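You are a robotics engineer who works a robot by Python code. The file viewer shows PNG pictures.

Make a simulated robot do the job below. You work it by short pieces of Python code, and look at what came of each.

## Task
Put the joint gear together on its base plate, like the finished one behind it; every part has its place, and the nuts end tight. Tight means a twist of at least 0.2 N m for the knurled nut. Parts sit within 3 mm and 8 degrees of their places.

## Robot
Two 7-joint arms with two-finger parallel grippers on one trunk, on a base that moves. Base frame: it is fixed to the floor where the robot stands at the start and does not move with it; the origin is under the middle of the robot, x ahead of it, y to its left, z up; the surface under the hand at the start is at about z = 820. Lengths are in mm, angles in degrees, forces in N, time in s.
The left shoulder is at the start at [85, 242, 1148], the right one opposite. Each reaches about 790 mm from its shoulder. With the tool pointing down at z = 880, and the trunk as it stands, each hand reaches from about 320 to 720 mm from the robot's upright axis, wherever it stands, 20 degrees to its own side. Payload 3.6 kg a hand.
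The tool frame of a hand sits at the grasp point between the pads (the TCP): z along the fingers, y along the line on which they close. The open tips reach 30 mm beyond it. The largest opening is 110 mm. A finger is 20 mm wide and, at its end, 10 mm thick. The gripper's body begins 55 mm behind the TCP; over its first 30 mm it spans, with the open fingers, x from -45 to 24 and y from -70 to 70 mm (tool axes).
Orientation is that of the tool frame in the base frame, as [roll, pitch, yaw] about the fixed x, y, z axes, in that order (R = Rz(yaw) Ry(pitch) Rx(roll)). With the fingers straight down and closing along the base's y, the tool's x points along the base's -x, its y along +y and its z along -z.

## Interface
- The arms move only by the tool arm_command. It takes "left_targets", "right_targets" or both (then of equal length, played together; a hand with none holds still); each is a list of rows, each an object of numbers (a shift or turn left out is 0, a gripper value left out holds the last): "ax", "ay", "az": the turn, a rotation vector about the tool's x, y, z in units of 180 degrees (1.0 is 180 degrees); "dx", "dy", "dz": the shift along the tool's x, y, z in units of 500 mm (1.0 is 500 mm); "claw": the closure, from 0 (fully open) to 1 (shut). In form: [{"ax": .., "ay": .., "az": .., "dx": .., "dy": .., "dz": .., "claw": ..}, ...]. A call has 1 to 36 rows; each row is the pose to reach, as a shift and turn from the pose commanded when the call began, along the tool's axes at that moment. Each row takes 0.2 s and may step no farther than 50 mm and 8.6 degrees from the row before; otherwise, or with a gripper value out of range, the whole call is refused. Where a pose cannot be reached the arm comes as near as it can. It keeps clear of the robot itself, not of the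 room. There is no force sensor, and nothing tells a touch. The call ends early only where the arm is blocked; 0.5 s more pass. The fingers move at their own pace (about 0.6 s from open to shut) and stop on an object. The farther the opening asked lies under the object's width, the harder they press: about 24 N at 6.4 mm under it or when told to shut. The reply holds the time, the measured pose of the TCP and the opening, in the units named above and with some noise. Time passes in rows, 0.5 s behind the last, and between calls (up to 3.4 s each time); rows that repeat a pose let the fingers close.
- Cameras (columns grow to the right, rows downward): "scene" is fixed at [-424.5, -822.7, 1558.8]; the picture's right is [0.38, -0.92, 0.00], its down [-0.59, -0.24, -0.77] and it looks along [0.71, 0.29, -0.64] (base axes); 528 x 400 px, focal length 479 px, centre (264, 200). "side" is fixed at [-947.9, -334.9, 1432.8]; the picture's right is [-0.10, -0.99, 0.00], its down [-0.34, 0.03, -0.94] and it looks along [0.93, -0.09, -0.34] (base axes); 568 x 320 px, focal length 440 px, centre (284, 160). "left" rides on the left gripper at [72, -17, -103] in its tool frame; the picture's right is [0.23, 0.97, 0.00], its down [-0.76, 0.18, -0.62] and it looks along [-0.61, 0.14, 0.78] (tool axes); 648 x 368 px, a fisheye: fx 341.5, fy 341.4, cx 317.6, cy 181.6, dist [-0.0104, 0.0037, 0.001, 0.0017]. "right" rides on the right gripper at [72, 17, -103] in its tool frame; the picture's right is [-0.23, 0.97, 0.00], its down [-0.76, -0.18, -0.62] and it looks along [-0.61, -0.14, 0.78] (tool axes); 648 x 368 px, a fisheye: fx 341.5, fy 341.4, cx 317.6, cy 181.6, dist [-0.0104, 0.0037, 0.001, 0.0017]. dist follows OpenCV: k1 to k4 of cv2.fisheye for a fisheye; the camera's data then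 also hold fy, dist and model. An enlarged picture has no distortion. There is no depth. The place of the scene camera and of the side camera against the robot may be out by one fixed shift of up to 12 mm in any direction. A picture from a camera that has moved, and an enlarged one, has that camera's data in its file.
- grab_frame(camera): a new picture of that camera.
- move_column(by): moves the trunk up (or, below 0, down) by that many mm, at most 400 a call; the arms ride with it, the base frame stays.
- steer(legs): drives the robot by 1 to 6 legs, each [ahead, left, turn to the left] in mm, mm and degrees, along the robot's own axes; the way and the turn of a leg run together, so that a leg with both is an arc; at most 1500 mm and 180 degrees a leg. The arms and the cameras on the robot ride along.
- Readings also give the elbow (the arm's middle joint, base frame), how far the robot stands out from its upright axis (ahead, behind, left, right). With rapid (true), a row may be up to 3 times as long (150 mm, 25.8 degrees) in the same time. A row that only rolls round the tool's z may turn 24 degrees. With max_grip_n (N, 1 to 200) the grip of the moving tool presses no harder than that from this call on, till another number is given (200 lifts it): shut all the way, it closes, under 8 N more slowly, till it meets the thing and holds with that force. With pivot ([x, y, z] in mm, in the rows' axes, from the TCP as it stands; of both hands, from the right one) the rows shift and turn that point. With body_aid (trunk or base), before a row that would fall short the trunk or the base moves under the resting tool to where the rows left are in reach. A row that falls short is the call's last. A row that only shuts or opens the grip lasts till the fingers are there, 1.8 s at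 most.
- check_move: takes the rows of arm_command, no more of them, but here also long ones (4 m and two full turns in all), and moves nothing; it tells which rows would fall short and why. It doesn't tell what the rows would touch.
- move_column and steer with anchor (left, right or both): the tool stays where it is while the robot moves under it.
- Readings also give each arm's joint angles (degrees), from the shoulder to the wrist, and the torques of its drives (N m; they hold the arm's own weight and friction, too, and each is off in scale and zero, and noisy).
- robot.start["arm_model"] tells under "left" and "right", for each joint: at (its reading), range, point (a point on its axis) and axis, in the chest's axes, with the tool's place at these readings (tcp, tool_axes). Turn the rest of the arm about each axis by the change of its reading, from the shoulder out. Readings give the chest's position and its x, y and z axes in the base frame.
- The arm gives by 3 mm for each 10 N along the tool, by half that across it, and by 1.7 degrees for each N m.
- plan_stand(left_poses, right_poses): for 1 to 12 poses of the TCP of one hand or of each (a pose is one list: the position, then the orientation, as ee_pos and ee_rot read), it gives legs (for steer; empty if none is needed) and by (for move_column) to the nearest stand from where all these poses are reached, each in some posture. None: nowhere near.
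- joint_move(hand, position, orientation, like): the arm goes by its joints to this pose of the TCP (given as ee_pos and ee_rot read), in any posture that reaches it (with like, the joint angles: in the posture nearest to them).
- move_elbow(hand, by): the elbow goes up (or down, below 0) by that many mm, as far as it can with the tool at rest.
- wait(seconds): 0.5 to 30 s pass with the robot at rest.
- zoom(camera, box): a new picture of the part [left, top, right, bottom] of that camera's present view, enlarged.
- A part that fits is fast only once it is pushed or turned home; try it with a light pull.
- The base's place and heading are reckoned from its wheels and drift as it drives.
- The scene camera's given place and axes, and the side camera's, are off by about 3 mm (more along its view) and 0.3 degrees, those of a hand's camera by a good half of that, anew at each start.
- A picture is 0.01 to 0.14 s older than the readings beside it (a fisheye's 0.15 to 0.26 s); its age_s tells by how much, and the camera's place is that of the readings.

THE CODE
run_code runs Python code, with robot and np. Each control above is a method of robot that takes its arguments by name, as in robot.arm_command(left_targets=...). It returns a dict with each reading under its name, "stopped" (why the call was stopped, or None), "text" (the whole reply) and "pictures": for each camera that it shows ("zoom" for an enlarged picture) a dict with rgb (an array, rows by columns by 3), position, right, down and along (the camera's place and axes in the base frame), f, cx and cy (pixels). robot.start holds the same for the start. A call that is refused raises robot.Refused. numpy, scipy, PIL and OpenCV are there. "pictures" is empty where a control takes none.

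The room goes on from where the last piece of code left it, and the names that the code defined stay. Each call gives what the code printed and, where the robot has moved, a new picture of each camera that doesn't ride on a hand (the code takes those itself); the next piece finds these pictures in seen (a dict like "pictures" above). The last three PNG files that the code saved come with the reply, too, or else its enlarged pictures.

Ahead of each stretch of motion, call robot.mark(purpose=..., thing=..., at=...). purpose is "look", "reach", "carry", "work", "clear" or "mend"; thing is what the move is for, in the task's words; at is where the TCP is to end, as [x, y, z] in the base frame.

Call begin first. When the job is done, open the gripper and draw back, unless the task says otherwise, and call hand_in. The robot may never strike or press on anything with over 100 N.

Request:
begin()

```text
The code runs in /workdir/runs/start0.
clock: 0.0
left_ee_pos: [348.6, -5.7, 1162.0]
left_ee_rot: [180.0, 0.0, -180.0]
left_gripper_width: 109.9
left_joint angles: [143.2, 12.5, -95.3, 104.1, 163.7, -102.7, 119.8]
left_joint torques: [7.57, 3.03, 4.01, -5.44, 0.03, 0.01, 0.11]
left_elbow: [316.9, 280.3, 1360.6]
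right_ee_pos: [198.3, -579.4, 1138.4]
right_ee_rot: [179.9, 0.0, 180.0]
right_gripper_width: 109.8
right_joint angles: [119.1, 15.7, 64.3, 108.3, 19.8, 128.7, 3.0]
right_joint torques: [9.54, -4.22, -7.13, -1.7, -0.13, -0.11, 0.17]
right_elbow: [356.5, -352.3, 1254.6]
trunk travel left (down, up): [-265.0, 498.0]
robot x, y, heading: [2.6, -2.3, -0.3]
stands out: [432.0, 301.0, 332.0, 650.0]
chest position: [65.0, -0.8, 1151.0]
chest axes: [[0.9834, 0.0, -0.1813], [0.0, 1.0, 0.0002], [0.1813, -0.0002, 0.9834]]
at 0 s; pictures: scene, side
```

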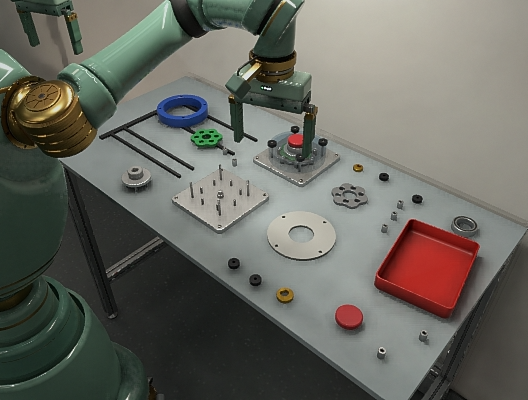

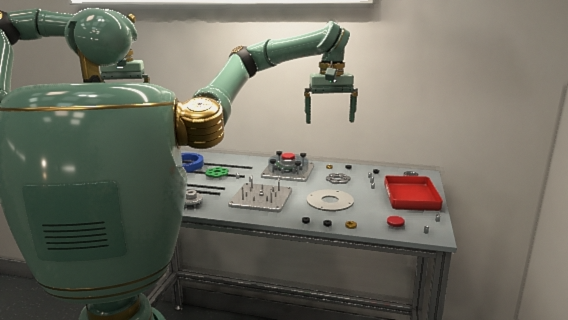

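```python
import json
from PIL import Image
print(robot.start.keys())
print(json.dumps(robot.start['arm_model'],default=lambda o:np.array(o).tolist()))
def save(p,name):
    Image.fromarray(np.asarray(p['rgb']).astype('uint8')).save(name)
Z={}
for i,b in enumerate([[245,110,345,195],[165,155,280,245],[90,85,260,200]]):
    r=robot.zoom(camera='scene',box=b); p=r['pictures']['zoom']; Z[i]=p
    print({k:v for k,v in p.items() if k!='rgb'},p['rgb'].shape)
    save(p,f'z{i}.png')
```

```text
dict_keys(['stopped', 'text', 'clock', 'left_ee_pos', 'left_ee_rot', 'left_gripper_width', 'left_joint angles', 'left_joint torques', 'left_elbow', 'right_ee_pos', 'right_ee_rot', 'right_gripper_width', 'right_joint angles', 'right_joint torques', 'right_elbow', 'trunk travel left (down, up)', 'robot x, y, heading', 'stands out', 'chest position', 'chest axes', 'pictures', 'arm_model'])
{"left": {"at": [143.22, 12.51, -95.32, 104.08, 163.74, -102.75, 119.77], "range": [[-66.0, 170.0], [-23.0, 147.0], [-147.0, 147.0], [2.0, 144.0], [-164.0, 164.0], [-164.0, 164.0], [-172.0, 172.0]], "point": [[19.4, 173.9, 0.2], [19.4, 241.9, 0.1], [74.1, 262.2, 73.4], [207.6, 281.2, 247.6], [230.6, 188.6, 263.5], [241.4, -6.3, 248.6], [251.3, -6.3, 194.5]], "axis": [[0.0, -1.0, 0.0002], [-0.8013, 0.0001, 0.5983], [-0.5841, -0.2166, -0.7822], [0.7858, 0.0903, -0.6118], [-0.055, 0.9956, 0.0764], [-0.8301, 0.4292, 0.3559], [-0.1811, -0.0003, 0.9835]], "slides": [false, false, false, false, false, false, false], "tcp": [275.8, -6.3, 61.7], "tool_axes": [[-0.9835, -0.0008, -0.1811], [-0.0008, 1.0, 0.0002], [0.1811, 0.0003, -0.9835]]}, "right": {"at": [119.05, 15.66, 64.32, 108.32, 19.82, 128.74, 3.03], "range": [[-66.0, 170.0], [-23.0, 147.0], [-147.0, 147.0], [2.0, 144.0], [-164.0, 164.0], [-164.0, 164.0],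 [-172.0, 172.0]], "point": [[19.4, -173.5, 0.2], [19.4, -241.5, 0.2], [98.1, -266.8, 44.0], [269.6, -351.0, 153.9], [227.6, -434.5, 178.5], [97.1, -579.2, 198.1], [107.0, -579.3, 144.0]], "axis": [[0.0, -1.0, 0.0002], [0.4861, -0.0002, -0.8739], [0.8414, -0.27, 0.4681], [0.3358, -0.4175, -0.8444], [-0.6663, -0.7389, 0.1003], [0.1358, -0.865, -0.4831], [0.1813, -0.0005, -0.9834]], "slides": [false, false, false, false, false, false, false], "tcp": [131.5, -579.3, 11.2], "tool_axes": [[-0.9834, -0.0001, -0.1813], [0.0, 1.0, -0.0005], [0.1813, -0.0005, -0.9834]]}}
{'position': array([-424.5, -822.7, 1558.8]), 'right': array([ 0.3809, -0.9246,  0.    ]), 'down': array([-0.5921, -0.2439, -0.7681]), 'along': array([ 0.7102,  0.2926, -0.6403]), 'f': 2255.5, 'cx': 118.1, 'cy': 423.5, 'age_s': 0.094} (400, 528, 3)
{'position': array([-424.5, -822.7, 1558.8]), 'right': array([ 0.3809, -0.9246,  0.    ]), 'down': array([-0.5921, -0.2439, -0.7681]), 'along': array([ 0.7102,  0.2926, -0.6403]), 'f': 2130.2, 'cx': 448.4, 'cy': 200.0, 'age_s': 0.094} (400, 528, 3)
{'position': array([-424.5, -822.7, 1558.8]), 'right': array([ 0.3809, -0.9246,  0.    ]), 'down': array([-0.5921, -0.2439, -0.7681]), 'along': array([ 0.7102,  0.2926, -0.6403]), 'f': 1488.6, 'cx': 540.4, 'cy': 378.6, 'age_s': 0.094} (400, 528, 3)
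at 0 s; pictures: z0.png, z1.png, z2.png
```

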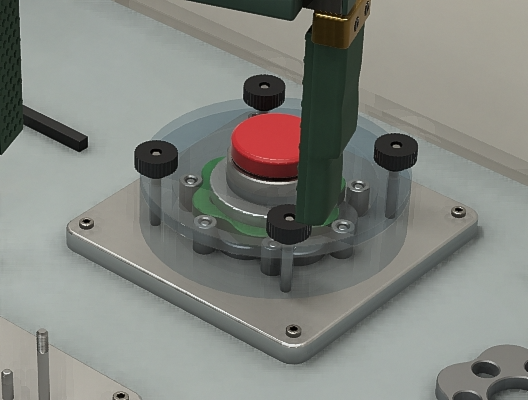

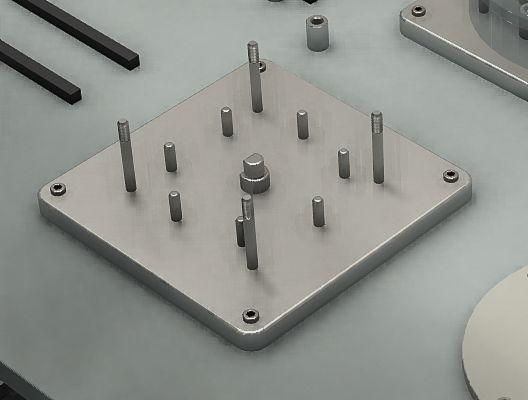

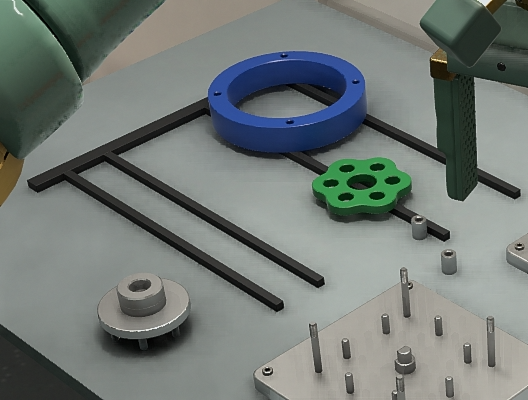

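```python
def zm(cam,b,name):
    r=robot.zoom(camera=cam,box=b); p=r['pictures']['zoom']; Z[name]=p
    save(p,name+'.png'); return p
zm('scene',[320,150,430,240],'z3');zm('scene',[210,200,350,310],'z4');zm('scene',[320,280,450,375],'z5')
```

```text
at 0 s; pictures: z3.png, z4.png, z5.png
```

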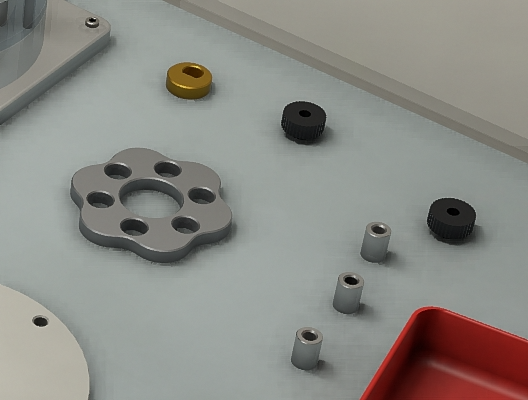

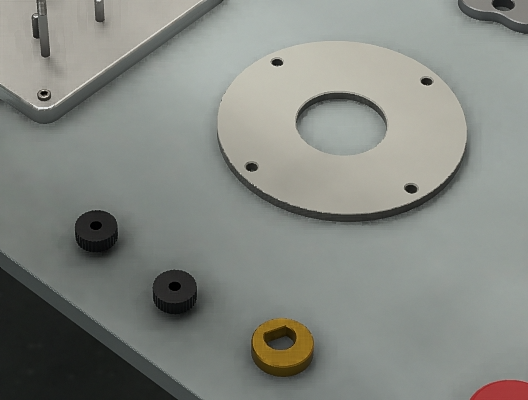

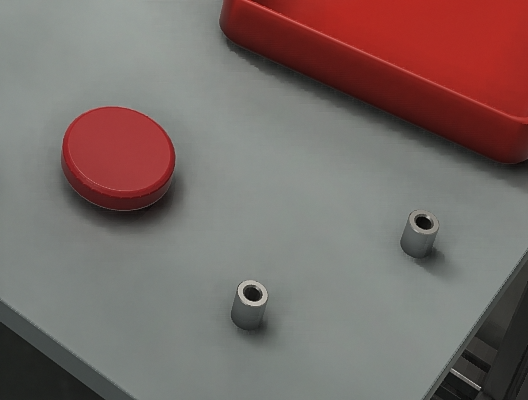

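```python
zm('scene',[400,190,500,265],'z6');zm('side',[250,140,345,195],'z7');zm('side',[170,145,300,218],'z8')
```

```text
at 0 s; pictures: z6.png, z7.png, z8.png
```

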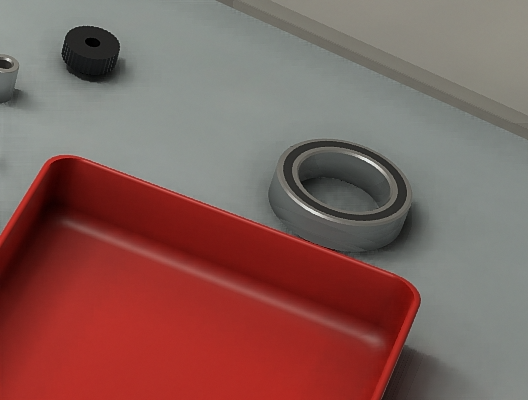

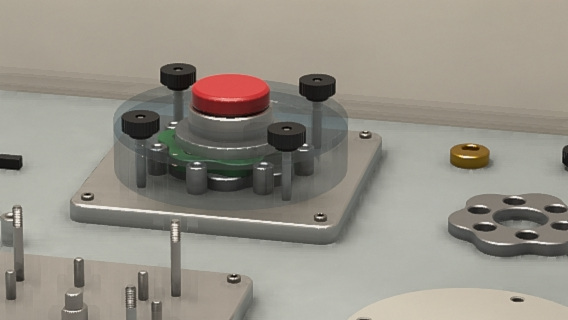

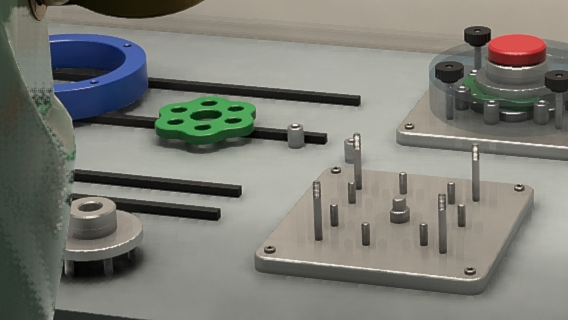

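```python
G={}
for c in ['left','right']:
    r=robot.grab_frame(camera=c); p=r['pictures'][c]; G[c]=p; save(p,c+'.png')
    print({k:v for k,v in p.items() if k!='rgb'})
print(r['text'])
```

```text
{'position': array([ 276.9,  -22.6, 1263.2]), 'right': array([-2.281e-01,  9.737e-01,  3.000e-04]), 'down': array([0.763 , 0.1786, 0.6212]), 'along': array([ 0.6047,  0.1419, -0.7837]), 'f': 341.5, 'cx': 317.6, 'cy': 181.6, 'fy': 341.4, 'dist': array([-0.0104,  0.0037,  0.001 ,  0.0017]), 'model': 'fisheye', 'age_s': 0.175}
{'position': array([ 124.9, -563.4, 1240.2]), 'right': array([ 2.278e-01,  9.737e-01, -5.000e-04]), 'down': array([ 0.7622, -0.178 ,  0.6223]), 'along': array([ 0.6058, -0.1421, -0.7827]), 'f': 341.5, 'cx': 317.6, 'cy': 181.6, 'fy': 341.4, 'dist': array([-0.0104,  0.0037,  0.001 ,  0.0017]), 'model': 'fisheye', 'age_s': 0.209}
taken
at 0 s; pictures: left.png, right.png
```

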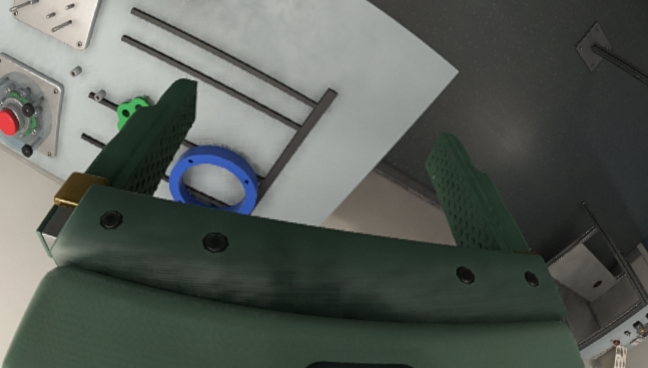

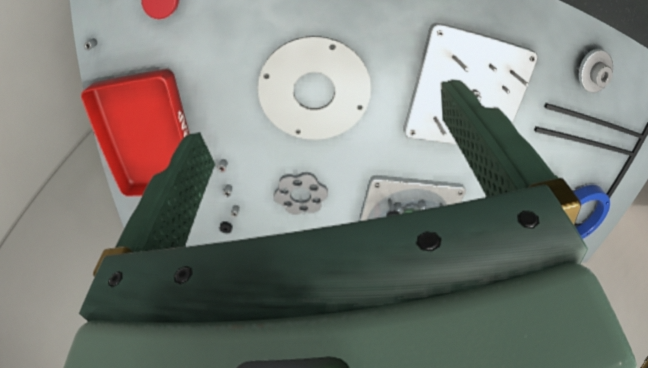

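```python
import cv2
from scipy.spatial.transform import Rotation as Rot
from scipy.optimize import least_squares
np.set_printoptions(precision=2,suppress=True,linewidth=160)
def camR(p): return np.array([p['right'],p['down'],p['along']],float)
def ray(p,uv):
    uv=np.atleast_2d(np.array(uv,float))
    x=(uv[:,0]-p['cx'])/p['f']; y=(uv[:,1]-p['cy'])/p.get('fy',p['f'])
    if p.get('model')=='fisheye':
        td=np.hypot(x,y); k=p['dist']; t=td.copy()
        for _ in range(10): t=td/(1+k[0]*t**2+k[1]*t**4+k[2]*t**6+k[3]*t**8)
        s=np.sin(t)/np.maximum(td,1e-9); d=np.c_[x*s,y*s,np.cos(t)]
    else: d=np.c_[x,y,np.ones_like(x)]
    d=d@camR(p); return d/np.linalg.norm(d,axis=1)[:,None]
def proj(p,P):
    P=np.atleast_2d(np.array(P,float)); c=(P-p['position'])@camR(p).T
    if p.get('model')=='fisheye':
        r=np.hypot(c[:,0],c[:,1]); t=np.arctan2(r,c[:,2]); k=p['dist']
        td=t*(1+k[0]*t**2+k[1]*t**4+k[2]*t**6+k[3]*t**8); s=td/np.maximum(r,1e-9)
        return np.c_[p['cx']+p['f']*c[:,0]*s,p['cy']+p['fy']*c[:,1]*s]
    return np.c_[p['cx']+p['f']*c[:,0]/c[:,2],p['cy']+p.get('fy',p['f'])*c[:,1]/c[:,2]]
def onz(p,uv,z):
    d=ray(p,uv); o=np.array(p['position'],float); return o+d*((z-o[2])/d[:,2])[:,None]
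def tri(obs):
    A=np.zeros((3,3));b=np.zeros(3)
    for p,uv in obs:
        d=ray(p,uv)[0]; M=np.eye(3)-np.outer(d,d); A+=M; b+=M@p['position']
    X=np.linalg.solve(A,b); return X,[float(np.linalg.norm(np.cross(X-p['position'],ray(p,uv)[0]))) for p,uv in obs]
p=zm('right',[385,10,555,150],'r0');print({k:v for k,v in p.items() if k!='rgb'},p['rgb'].shape)
zm('left',[0,30,130,170],'l0');zm('left',[60,60,280,230],'l1')
```

```text
{'position': array([ 124.9, -563.4, 1240.2]), 'right': array([ 0.23,  0.97, -0.  ]), 'down': array([ 0.76, -0.18,  0.62]), 'along': array([ 0.61, -0.14, -0.78]), 'f': 870.6, 'cx': -174.8, 'cy': 662.2, 'age_s': 0.209} (648, 648, 3)
at 0 s; pictures: r0.png, l0.png, l1.png
```

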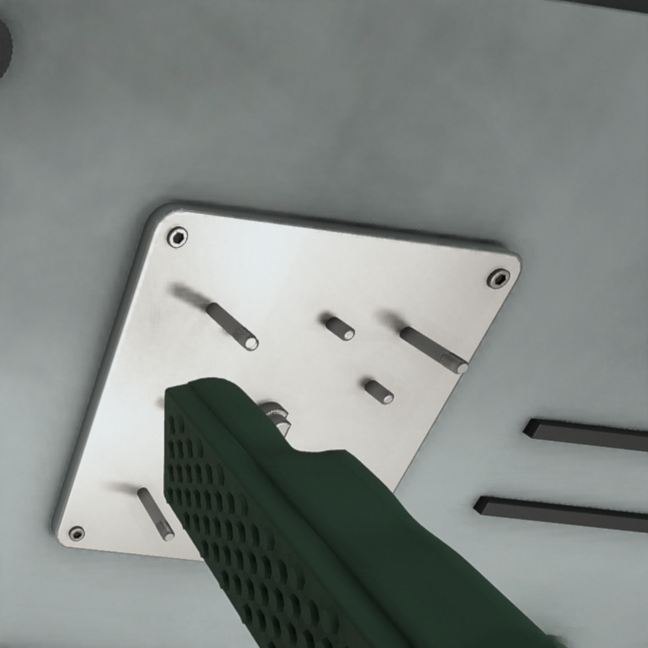

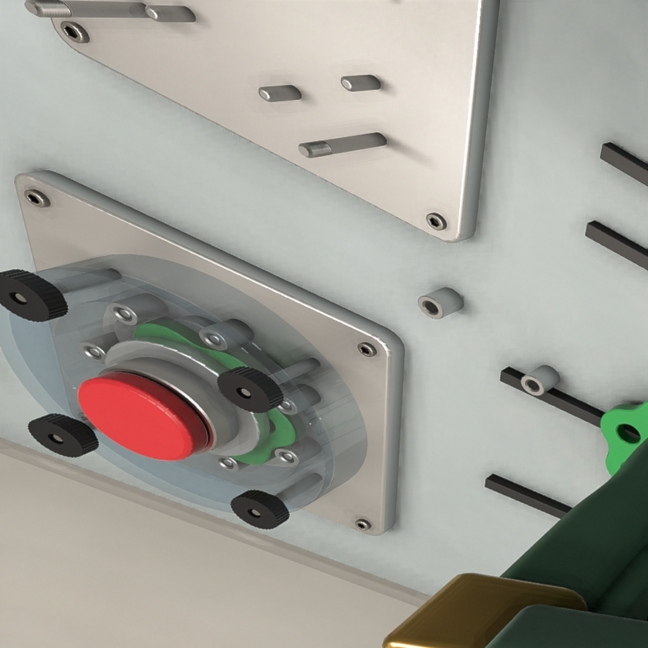

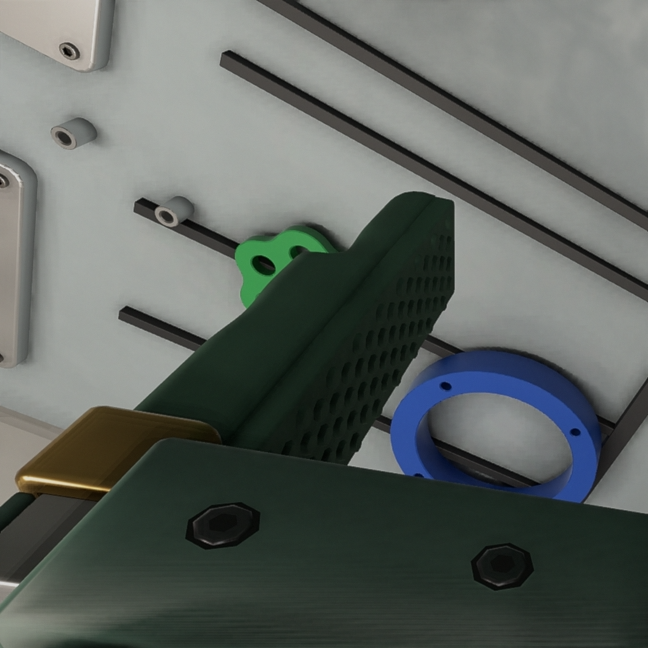

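```python
zm('scene',[180,115,245,170],'a0');zm('scene',[145,85,225,140],'a1');zm('side',[190,155,255,195],'a2')
```

```text
at 0 s; pictures: a0.png, a1.png, a2.png
```

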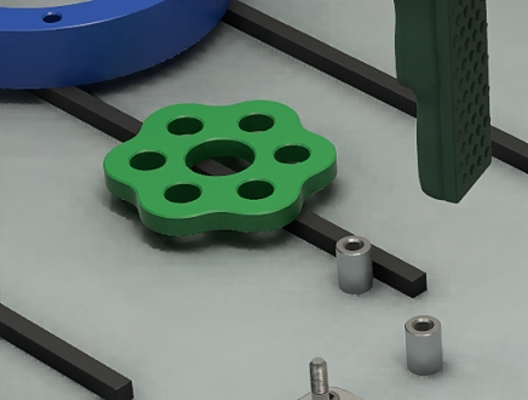

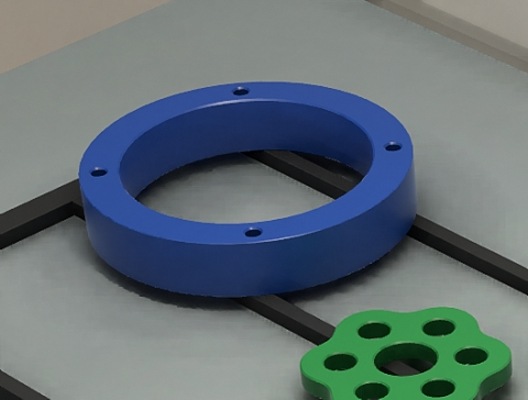

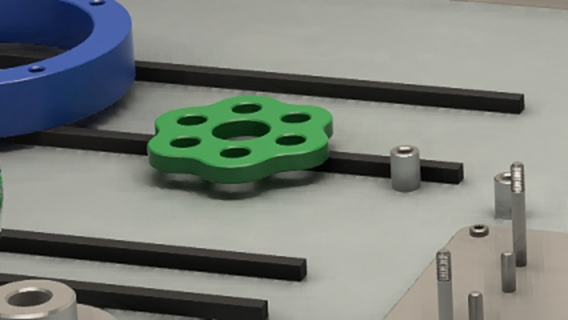

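```python
sc,sd,r0,l0=Z[1],Z['z8'],Z['r0'],Z['l0']
pts={'-+':[(sc,(57,189)),(sd,(270,249)),(r0,(498,278))],
'--':[(sc,(251,316)),(sd,(470,271)),(r0,(177,237))],
'+-':[(sc,(451,176)),(sd,(519,187)),(r0,(77,533)),(l0,(72,32))],
'++':[(sc,(262,66)),(sd,(336,170)),(l0,(436,220))]}
for k,o in pts.items():
    print(k,tri(o), 'fixed only',tri(o[:2]))
    print([onz(p,uv,833)[0] for p,uv in o])
print(tri(pts['+-'][2:]))
```

```text
-+ (array([ 294.99, -301.79,  844.08]), [2.3589550199263156, 3.2312244641998262, 3.8622390002411446]) fixed only (array([ 301.45, -299.09,  841.6 ]), [0.8407966838567242, 0.8407966838566656])
[array([ 309.21, -293.75,  833.  ]), array([ 321.27, -298.05,  833.  ]), array([ 296.4 , -298.17,  833.  ])]
-- (array([ 245.63, -439.28,  845.03]), [2.607894642143657, 2.7100692211169686, 2.4081937114838943]) fixed only (array([ 252.61, -437.77,  841.16]), [0.9472881843471284, 0.9472881843471016])
[array([ 259.31, -434.33,  833.  ]), array([ 270.89, -438.73,  833.  ]), array([ 246.89, -436.65,  833.  ])]
+- (array([ 386.4 , -486.56,  840.3 ]), [4.195573750319016, 4.426767406371174, 5.309218523131626, 4.296755191902179]) fixed only (array([ 390.97, -487.68,  842.03]), [1.2416291707989593, 1.2416291707988325])
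[array([ 399.76, -484.62,  833.  ]), array([ 413.95, -489.5 ,  833.  ]), array([ 384.79, -486.2 ,  833.  ]), array([ 387.32, -488.13,  833.  ])]
++ (array([ 438.82, -348.19,  839.73]), [4.166418925854759, 2.904745627782645, 6.332413420304861]) fixed only (array([ 444.49, -349.13,  839.51]), [1.0420301390204765, 1.0420301390204558])
[array([ 451.04, -345.95,  833.  ]), array([ 462.01, -348.72,  833.  ]), array([ 436.1 , -347.04,  833.  ])]
(array([ 385.93, -486.51,  833.56]), [1.3034836983222173, 1.3034836983222249])
at 0 s; pictures: none, as the robot has not moved
```

```python
import time,pickle,os
def rawzoom(cam,b):
    return robot.zoom(camera=cam,box=[float(x) for x in b])['pictures']['zoom']
def mosaic(cam,box,S=6):
    base=robot.start['pictures'][cam]; H,W=base['rgb'].shape[:2]
    l,t,r,b=box; out=np.zeros((int((b-t)*S),int((r-l)*S),3),np.float32); wt=np.zeros(out.shape[:2],np.float32)
    F=base['f']*S; CX=(base['cx']-l)*S; CY=(base['cy']-t)*S
    w,h=W/S,H/S; n=0
    for y in np.linspace(t,b-h,max(1,int(np.ceil((b-t-h)/(h-3)))+1)):
        for x in np.linspace(l,r-w,max(1,int(np.ceil((r-l-w)/(w-3)))+1)):
            p=rawzoom(cam,[x,y,x+w,y+h]); n+=1; s=F/p['f']
            M=np.array([[s,0,CX-s*p['cx']],[0,s,CY-s*p['cy']]])
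            m=np.zeros((H,W),np.float32); m[3:-3,3:-3]=1
            mm=cv2.warpAffine(m,M,out.shape[1::-1]); im=cv2.warpAffine(p['rgb'].astype(np.float32),M,out.shape[1::-1],flags=cv2.INTER_CUBIC)
            out+=im*mm[...,None]; wt+=mm
    print(n,'tiles',p['f'],F)
    q={k:base[k] for k in ['position','right','down','along']}; q.update(rgb=np.clip(out/np.maximum(wt,1e-3)[...,None],0,255).astype('uint8'),f=F,cx=CX,cy=CY,cam=cam)
    return q
t0=time.time()
MS=mosaic('scene',[90,85,490,370]); MD=mosaic('side',[170,140,450,240]); print(time.time()-t0)
print(robot.start['pictures']['scene']['f'],robot.start['pictures']['side']['f'])
save(MS,'MS.png');save(MD,'MD.png')
```

```text
25 tiles 2874.3 2875.8
8 tiles 2636.6 2637.6000000000004
35.03417468070984
479.3 439.6
at 0 s; pictures: MD.png
```

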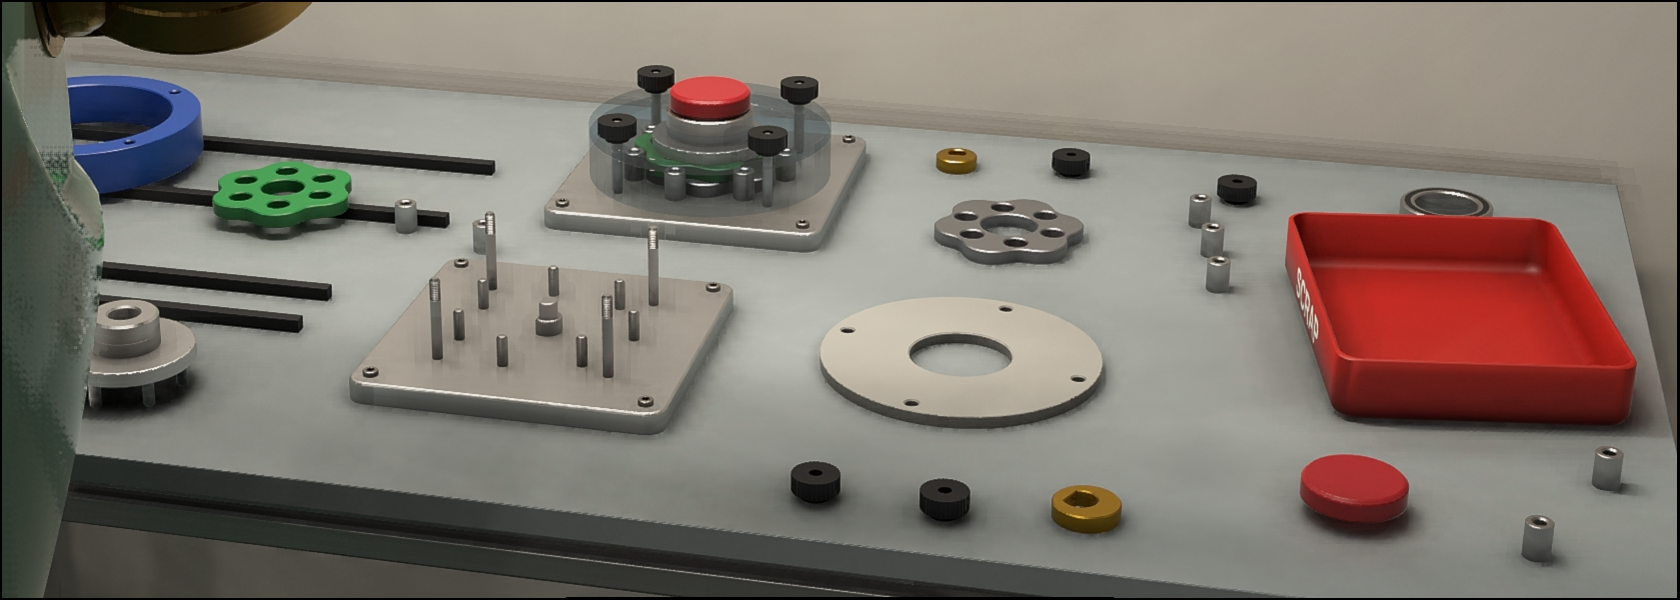

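View /workdir/runs/start0/MS.png

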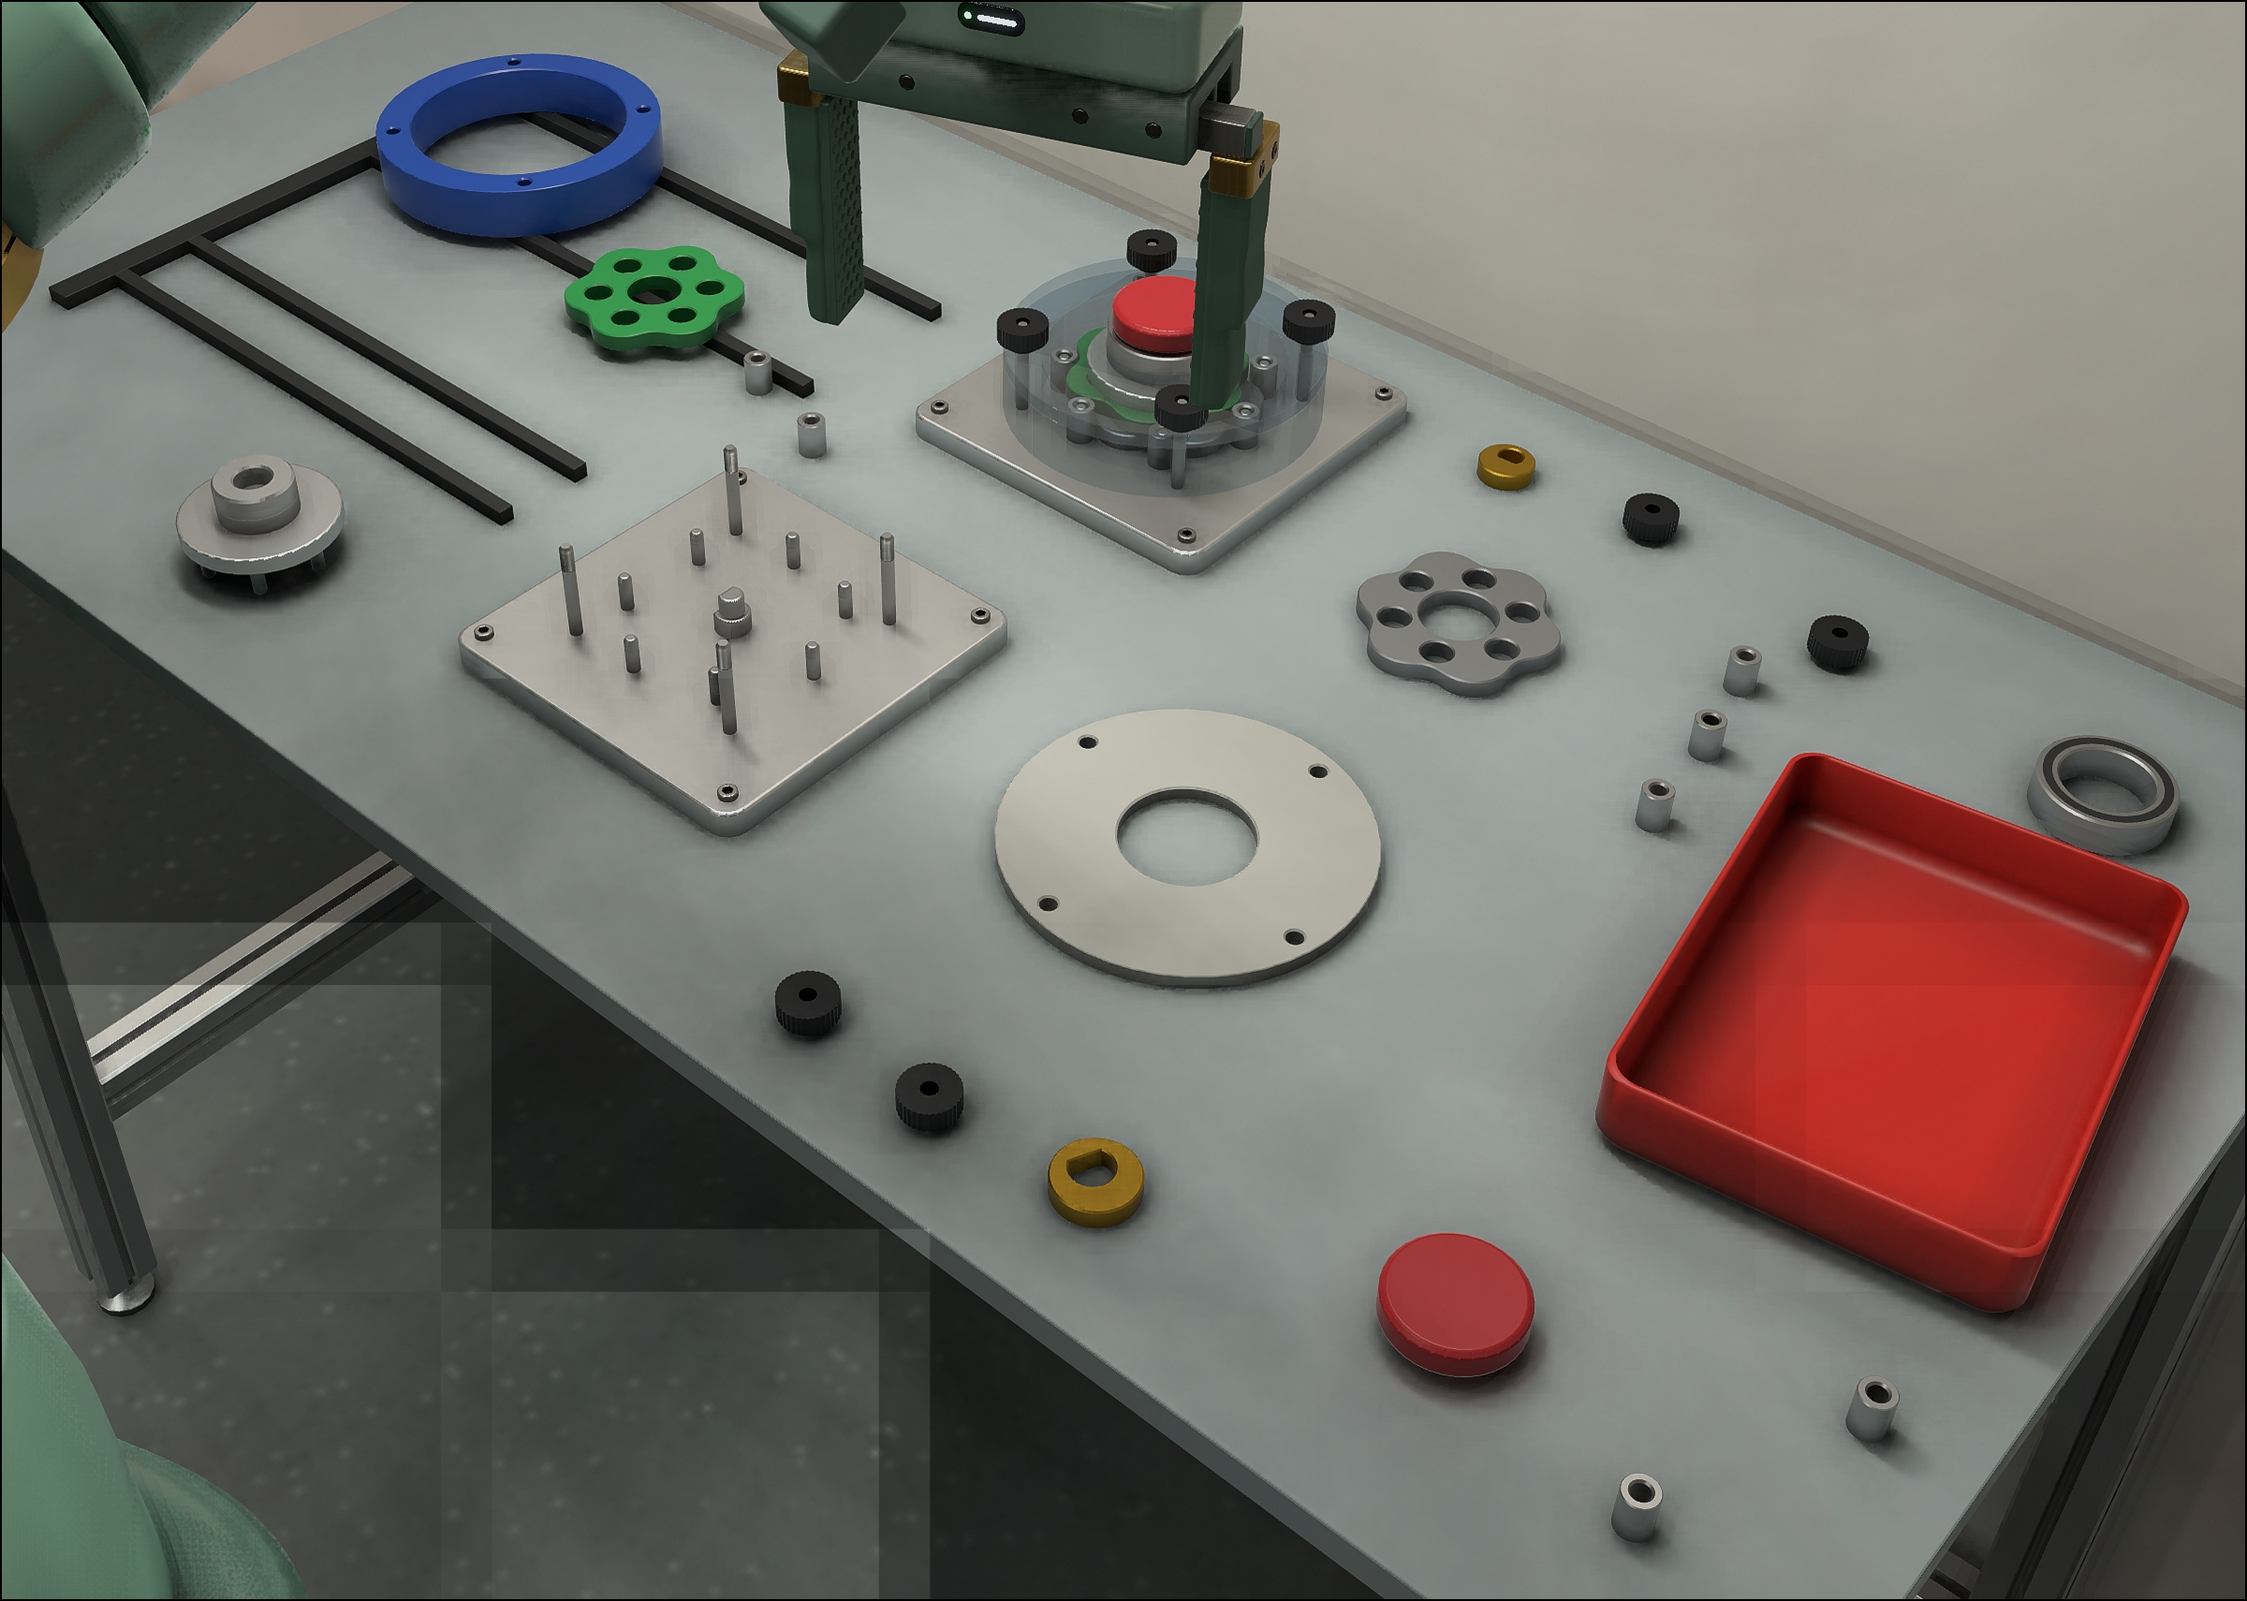

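```python
def zoom_at(cam,P,half,base=None):
    # half: half size in mm
    if base is None: base=G[cam] if cam in('left','right') else robot.start['pictures'][cam]
    P=np.array(P,float); uv=proj(base,P)[0]; d=np.linalg.norm(P-base['position']); h=half*base['f']/d
    H,W=base['rgb'].shape[:2]
    b=[max(0,uv[0]-h),max(0,uv[1]-h),min(W,uv[0]+h),min(H,uv[1]+h)]
    p=rawzoom(cam,b); p['cam']=cam; return p
p=zoom_at('left',[505,-465,860],70); save(p,'a0.png'); print(p['f'],p['rgb'].shape)
p=zoom_at('right',[505,-465,850],70); save(p,'a1.png'); print(p['f'],p['rgb'].shape)
def crop(p,box,s=2):
    l,t,r,b=box; return cv2.resize(p['rgb'][t:b,l:r],None,fx=s,fy=s,interpolation=cv2.INTER_CUBIC)
a=crop(MS,[1040,220,1460,560],2.5); b=crop(MD,[570,45,850,230],3.75)
Image.fromarray(np.vstack([a,b])).save('a2.png')
```

```text
1267.9 (648, 648, 3)
2211.0 (648, 648, 3)
at 0 s; pictures: a0.png, a1.png, a2.png
```

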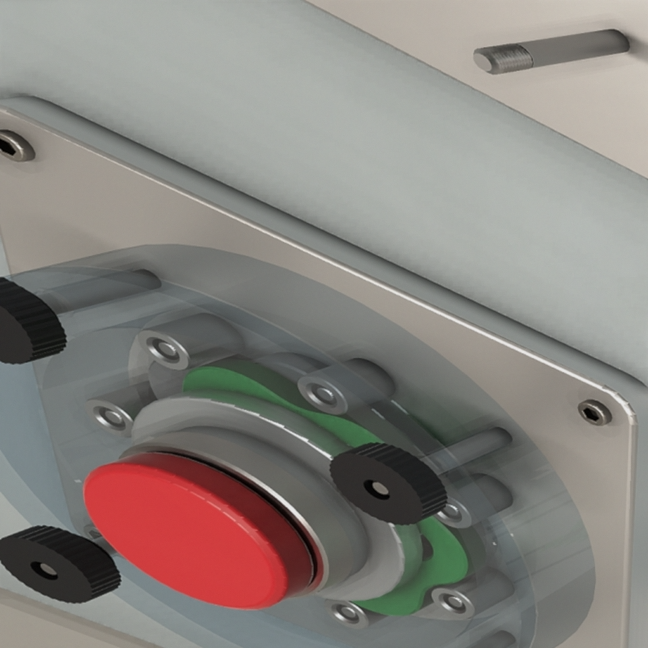

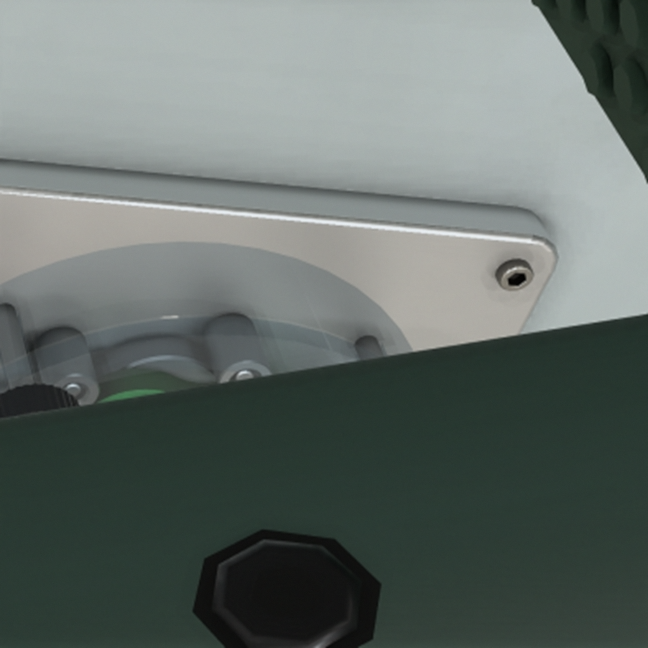

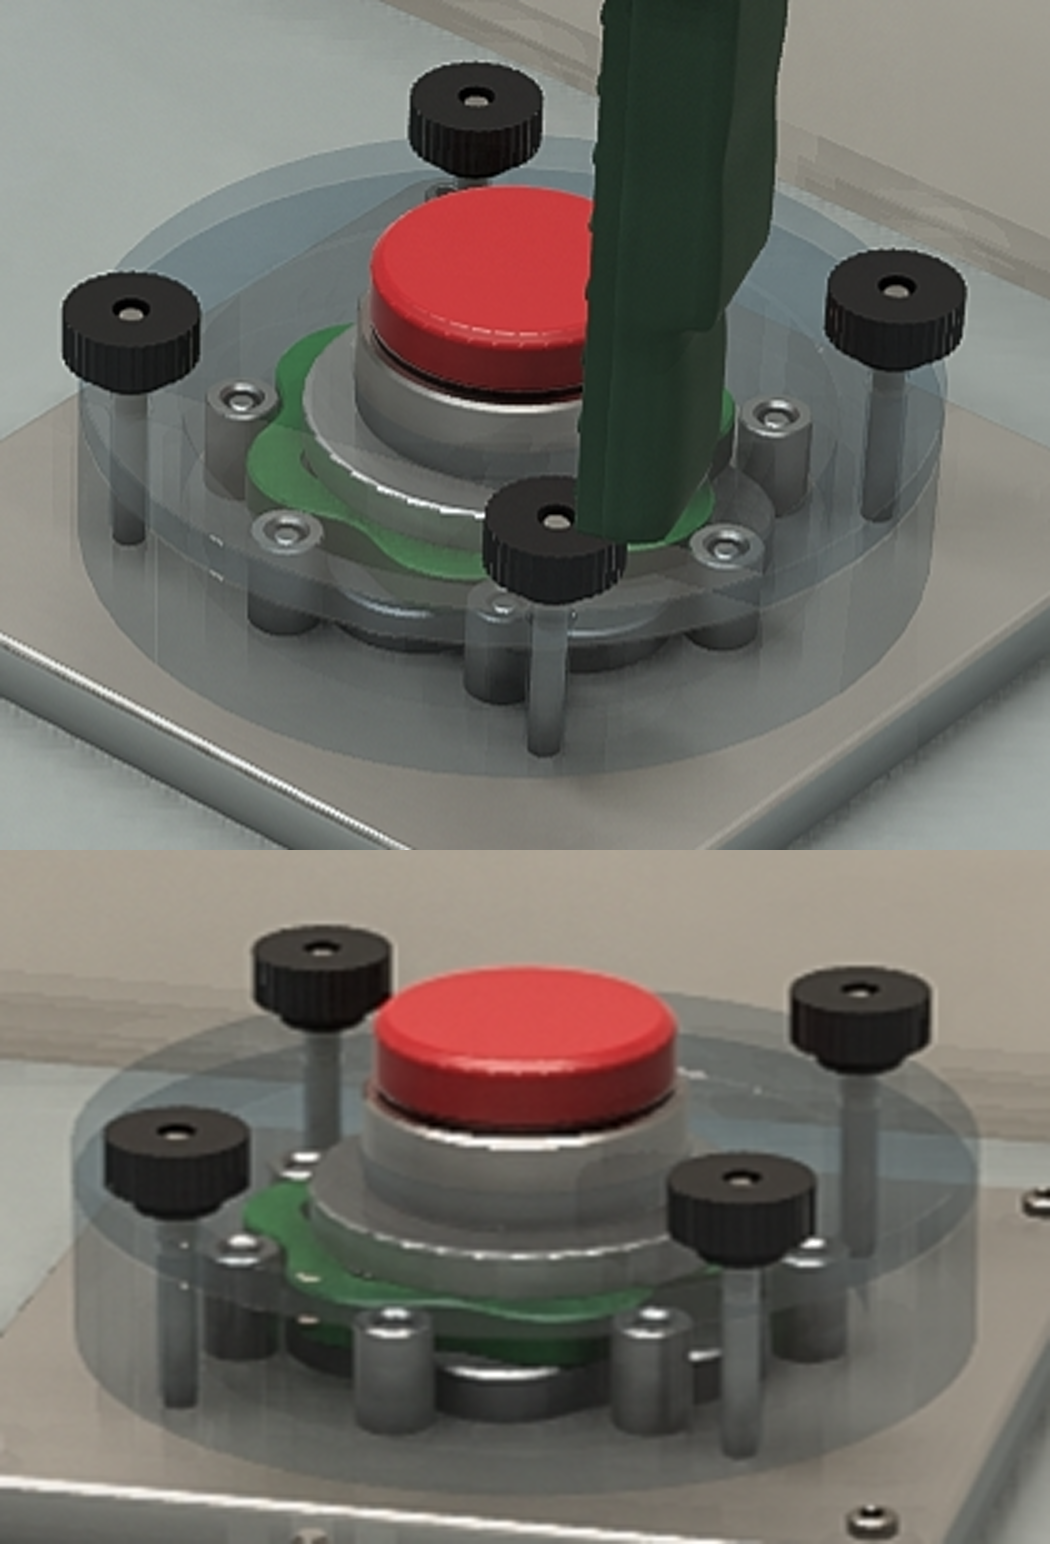

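```python
def shifted(p,d):
    q=dict(p); q['position']=np.array(p['position'],float)+d; return q
MS0=shifted(MS,np.array([-7,1,-8.]))
k=2400/2280
rough={'rA':(768,363,836),'rB':(823,426,836),'rC':(1771,664,836),'rD':(1736,729,836),'rE':(1682,800,836),'rF':(1905,1413,836),'rG':(1665,1512,836),
'n1':(819,1008,832),'n2':(943,1104,832),'n3':(1676,516,832),'n4':(1866,642,832),'camL':(1112,1191,828),'camS':(1528,467,828),'grey':(1479,620,828),'green':(664,293,836),
'ring':(526,123,852),'cover':(1205,848,824),'cap':(1477,1313,838),'bear':(2137,791,832),'flange':(256,484,856),'shaft':(742,603,847),'cap2':(1180,306,880)}
R0={}
for n,(u,v,z) in rough.items():
    R0[n]=onz(MS0,(u*k,v*k),z)[0]; print(n,R0[n],proj(G['right'],R0[n])[0],proj(G['left'],R0[n])[0])
```

```text
rA [ 519.4  -316.46  836.  ] [510.31 184.63] [97.33 95.96]
rB [ 482.71 -362.09  836.  ] [489.   172.57] [72.9  72.14]
rC [ 477.16 -790.41  836.  ] [234.22 215.61] [-65.95  60.92]
rD [ 431.53 -784.74  836.  ] [226.82 195.06] [-69.13  40.62]
rE [ 382.17 -773.29  836.  ] [221.35 169.65] [-70.83  17.48]
rF [ 132.58 -892.14  836.  ] [86.92 45.93] [-110.05  -97.22]
rG [  70.21 -831.19  836.  ] [102.31 -11.99] [ -97.23 -136.31]
n1 [ 161.22 -510.99  832.  ] [370.01 -25.9 ] [   7.39 -124.42]
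n2 [ 137.05 -569.33  832.  ] [315.09 -35.94] [ -15.13 -132.18]
n3 [ 568.02 -733.81  832.  ] [282.02 244.23] [-42.19  99.74]
n4 [ 511.47 -824.02  832.  ] [225.03 230.26] [-68.07  74.34]
camL [ 126.83 -635.15  828.  ] [257.18 -29.8 ] [ -36.82 -129.81]
camS [ 584.83 -664.22  828.  ] [321.34 243.02] [-21.82 108.38]
grey [ 469.62 -671.61  828.  ] [300.99 197.49] [-35.72  56.61]
green [ 555.05 -242.97  836.  ] [541.2  192.11] [137.94 121.86]
ring [ 652.   -112.66  852.  ] [583.62 219.62] [210.95 190.63]
cover [ 299.26 -608.96  824.  ] [314.22  91.8 ] [-26.77 -33.8 ]
cap [ 117.34 -761.5   838.  ] [156.76  -1.02] [ -79.93 -119.63]
bear [ 459.06 -935.15  832.  ] [161.   218.23] [-94.24  52.42]
flange [ 325.14 -168.15  856.  ] [604.11  77.3 ] [187.21 -24.9 ]
shaft [ 341.17 -392.1   847.  ] [478.38  99.59] [ 49.45 -15.57]
cap2 [ 573.62 -499.8   880.  ] [416.38 245.63] [  9.91 125.63]
at 0 s; pictures: none, as the robot has not moved
```

```python
def ortho(p,c,half,res=0.1,z=None,rgb=None):
    c=np.array(c,float); z=c[2] if z is None else z
    n=int(round(2*half/res)); g=(np.arange(n)-(n-1)/2)*res
    X=c[0]-g[:,None]+0*g[None,:]; Y=c[1]-g[None,:]+0*g[:,None]
    uv=proj(p,np.c_[X.ravel(),Y.ravel(),np.full(X.size,z)]).astype(np.float32)-PO
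    return cv2.remap(p['rgb'] if rgb is None else rgb,uv[:,0].reshape(n,n),uv[:,1].reshape(n,n),cv2.INTER_CUBIC)
PO=0.0
def grid(im,half,step=5,col=(255,255,0)):
    im=im.copy(); n=im.shape[0]; res=2*half/n
    for a in np.arange(-(half//step)*step,half+1e-6,step):
        for b in np.arange(-(half//step)*step,half+1e-6,step):
            cv2.circle(im,(int(round((n-1)/2+a/res)),int(round((n-1)/2+b/res))),2 if (a==0 and b==0) else 1,(255,0,0) if (a==0 or b==0) else col,-1)
    return im
def tile(ims,cols,name,labels=None):
    h=max(i.shape[0] for i in ims); w=max(i.shape[1] for i in ims); rows=(len(ims)+cols-1)//cols
    out=np.zeros((rows*h,cols*w,3),np.uint8)
    for j,i in enumerate(ims):
        i=np.ascontiguousarray(i)
        if labels: i=i.copy(); cv2.putText(i,str(labels[j]),(4,16),0,0.55,(255,0,255),1,cv2.LINE_AA)
        out[j//cols*h:j//cols*h+i.shape[0],j%cols*w:j%cols*w+i.shape[1]]=i
    Image.fromarray(out).save(name)
HR={};HL={}
for n,h in [('rC',30),('rD',30),('rE',30),('n4',30),('rF',30),('grey',50),('cover',75),('flange',50),('shaft',50)]:
    HR[n]=zoom_at('right',R0[n],h)
for n,P in {'s--':[246,-437,833],'s-+':[296,-299,833],'s+-':[386,-486,833],'f--':[482,-547,833],'f-+':[520,-410,833]}.items():
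    HR[n]=zoom_at('right',P,45)
for n,P,h in [('rA',R0['rA'],30),('rB',R0['rB'],30),('ring',R0['ring'],75),('s++',[436,-348,833],45),('s+-',[386,-486,833],45),('f-+',[520,-410,833],45),('cap2',R0['cap2'],70)]:
    HL[n]=zoom_at('left',P,h)
tile([cv2.resize(p['rgb'],(400,400)) for p in HR.values()],5,'a0.png',list(HR))
tile([cv2.resize(p['rgb'],(400,400)) for p in HL.values()],4,'a1.png',list(HL))
print({n:p['f'] for n,p in HR.items()},{n:p['f'] for n,p in HL.items()})
print(np.array([p['position'] for p in HR.values()]).std(0))
```

```text
{'rC': 2417.3, 'rD': 2417.3, 'rE': 2417.3, 'n4': 2417.3, 'rF': 2417.3, 'grey': 2417.3, 'cover': 1775.3, 'flange': 1319.8, 'shaft': 2187.6, 's--': 2248.7, 's-+': 1905.9, 's+-': 2417.3, 'f--': 2417.3, 'f-+': 2417.3} {'rA': 2417.3, 'rB': 2417.3, 'ring': 2148.7, 's++': 1747.5, 's+-': 1504.6, 'f-+': 1916.0, 'cap2': 1737.0}
[0. 0. 0.]
at 0 s; pictures: a0.png, a1.png
```

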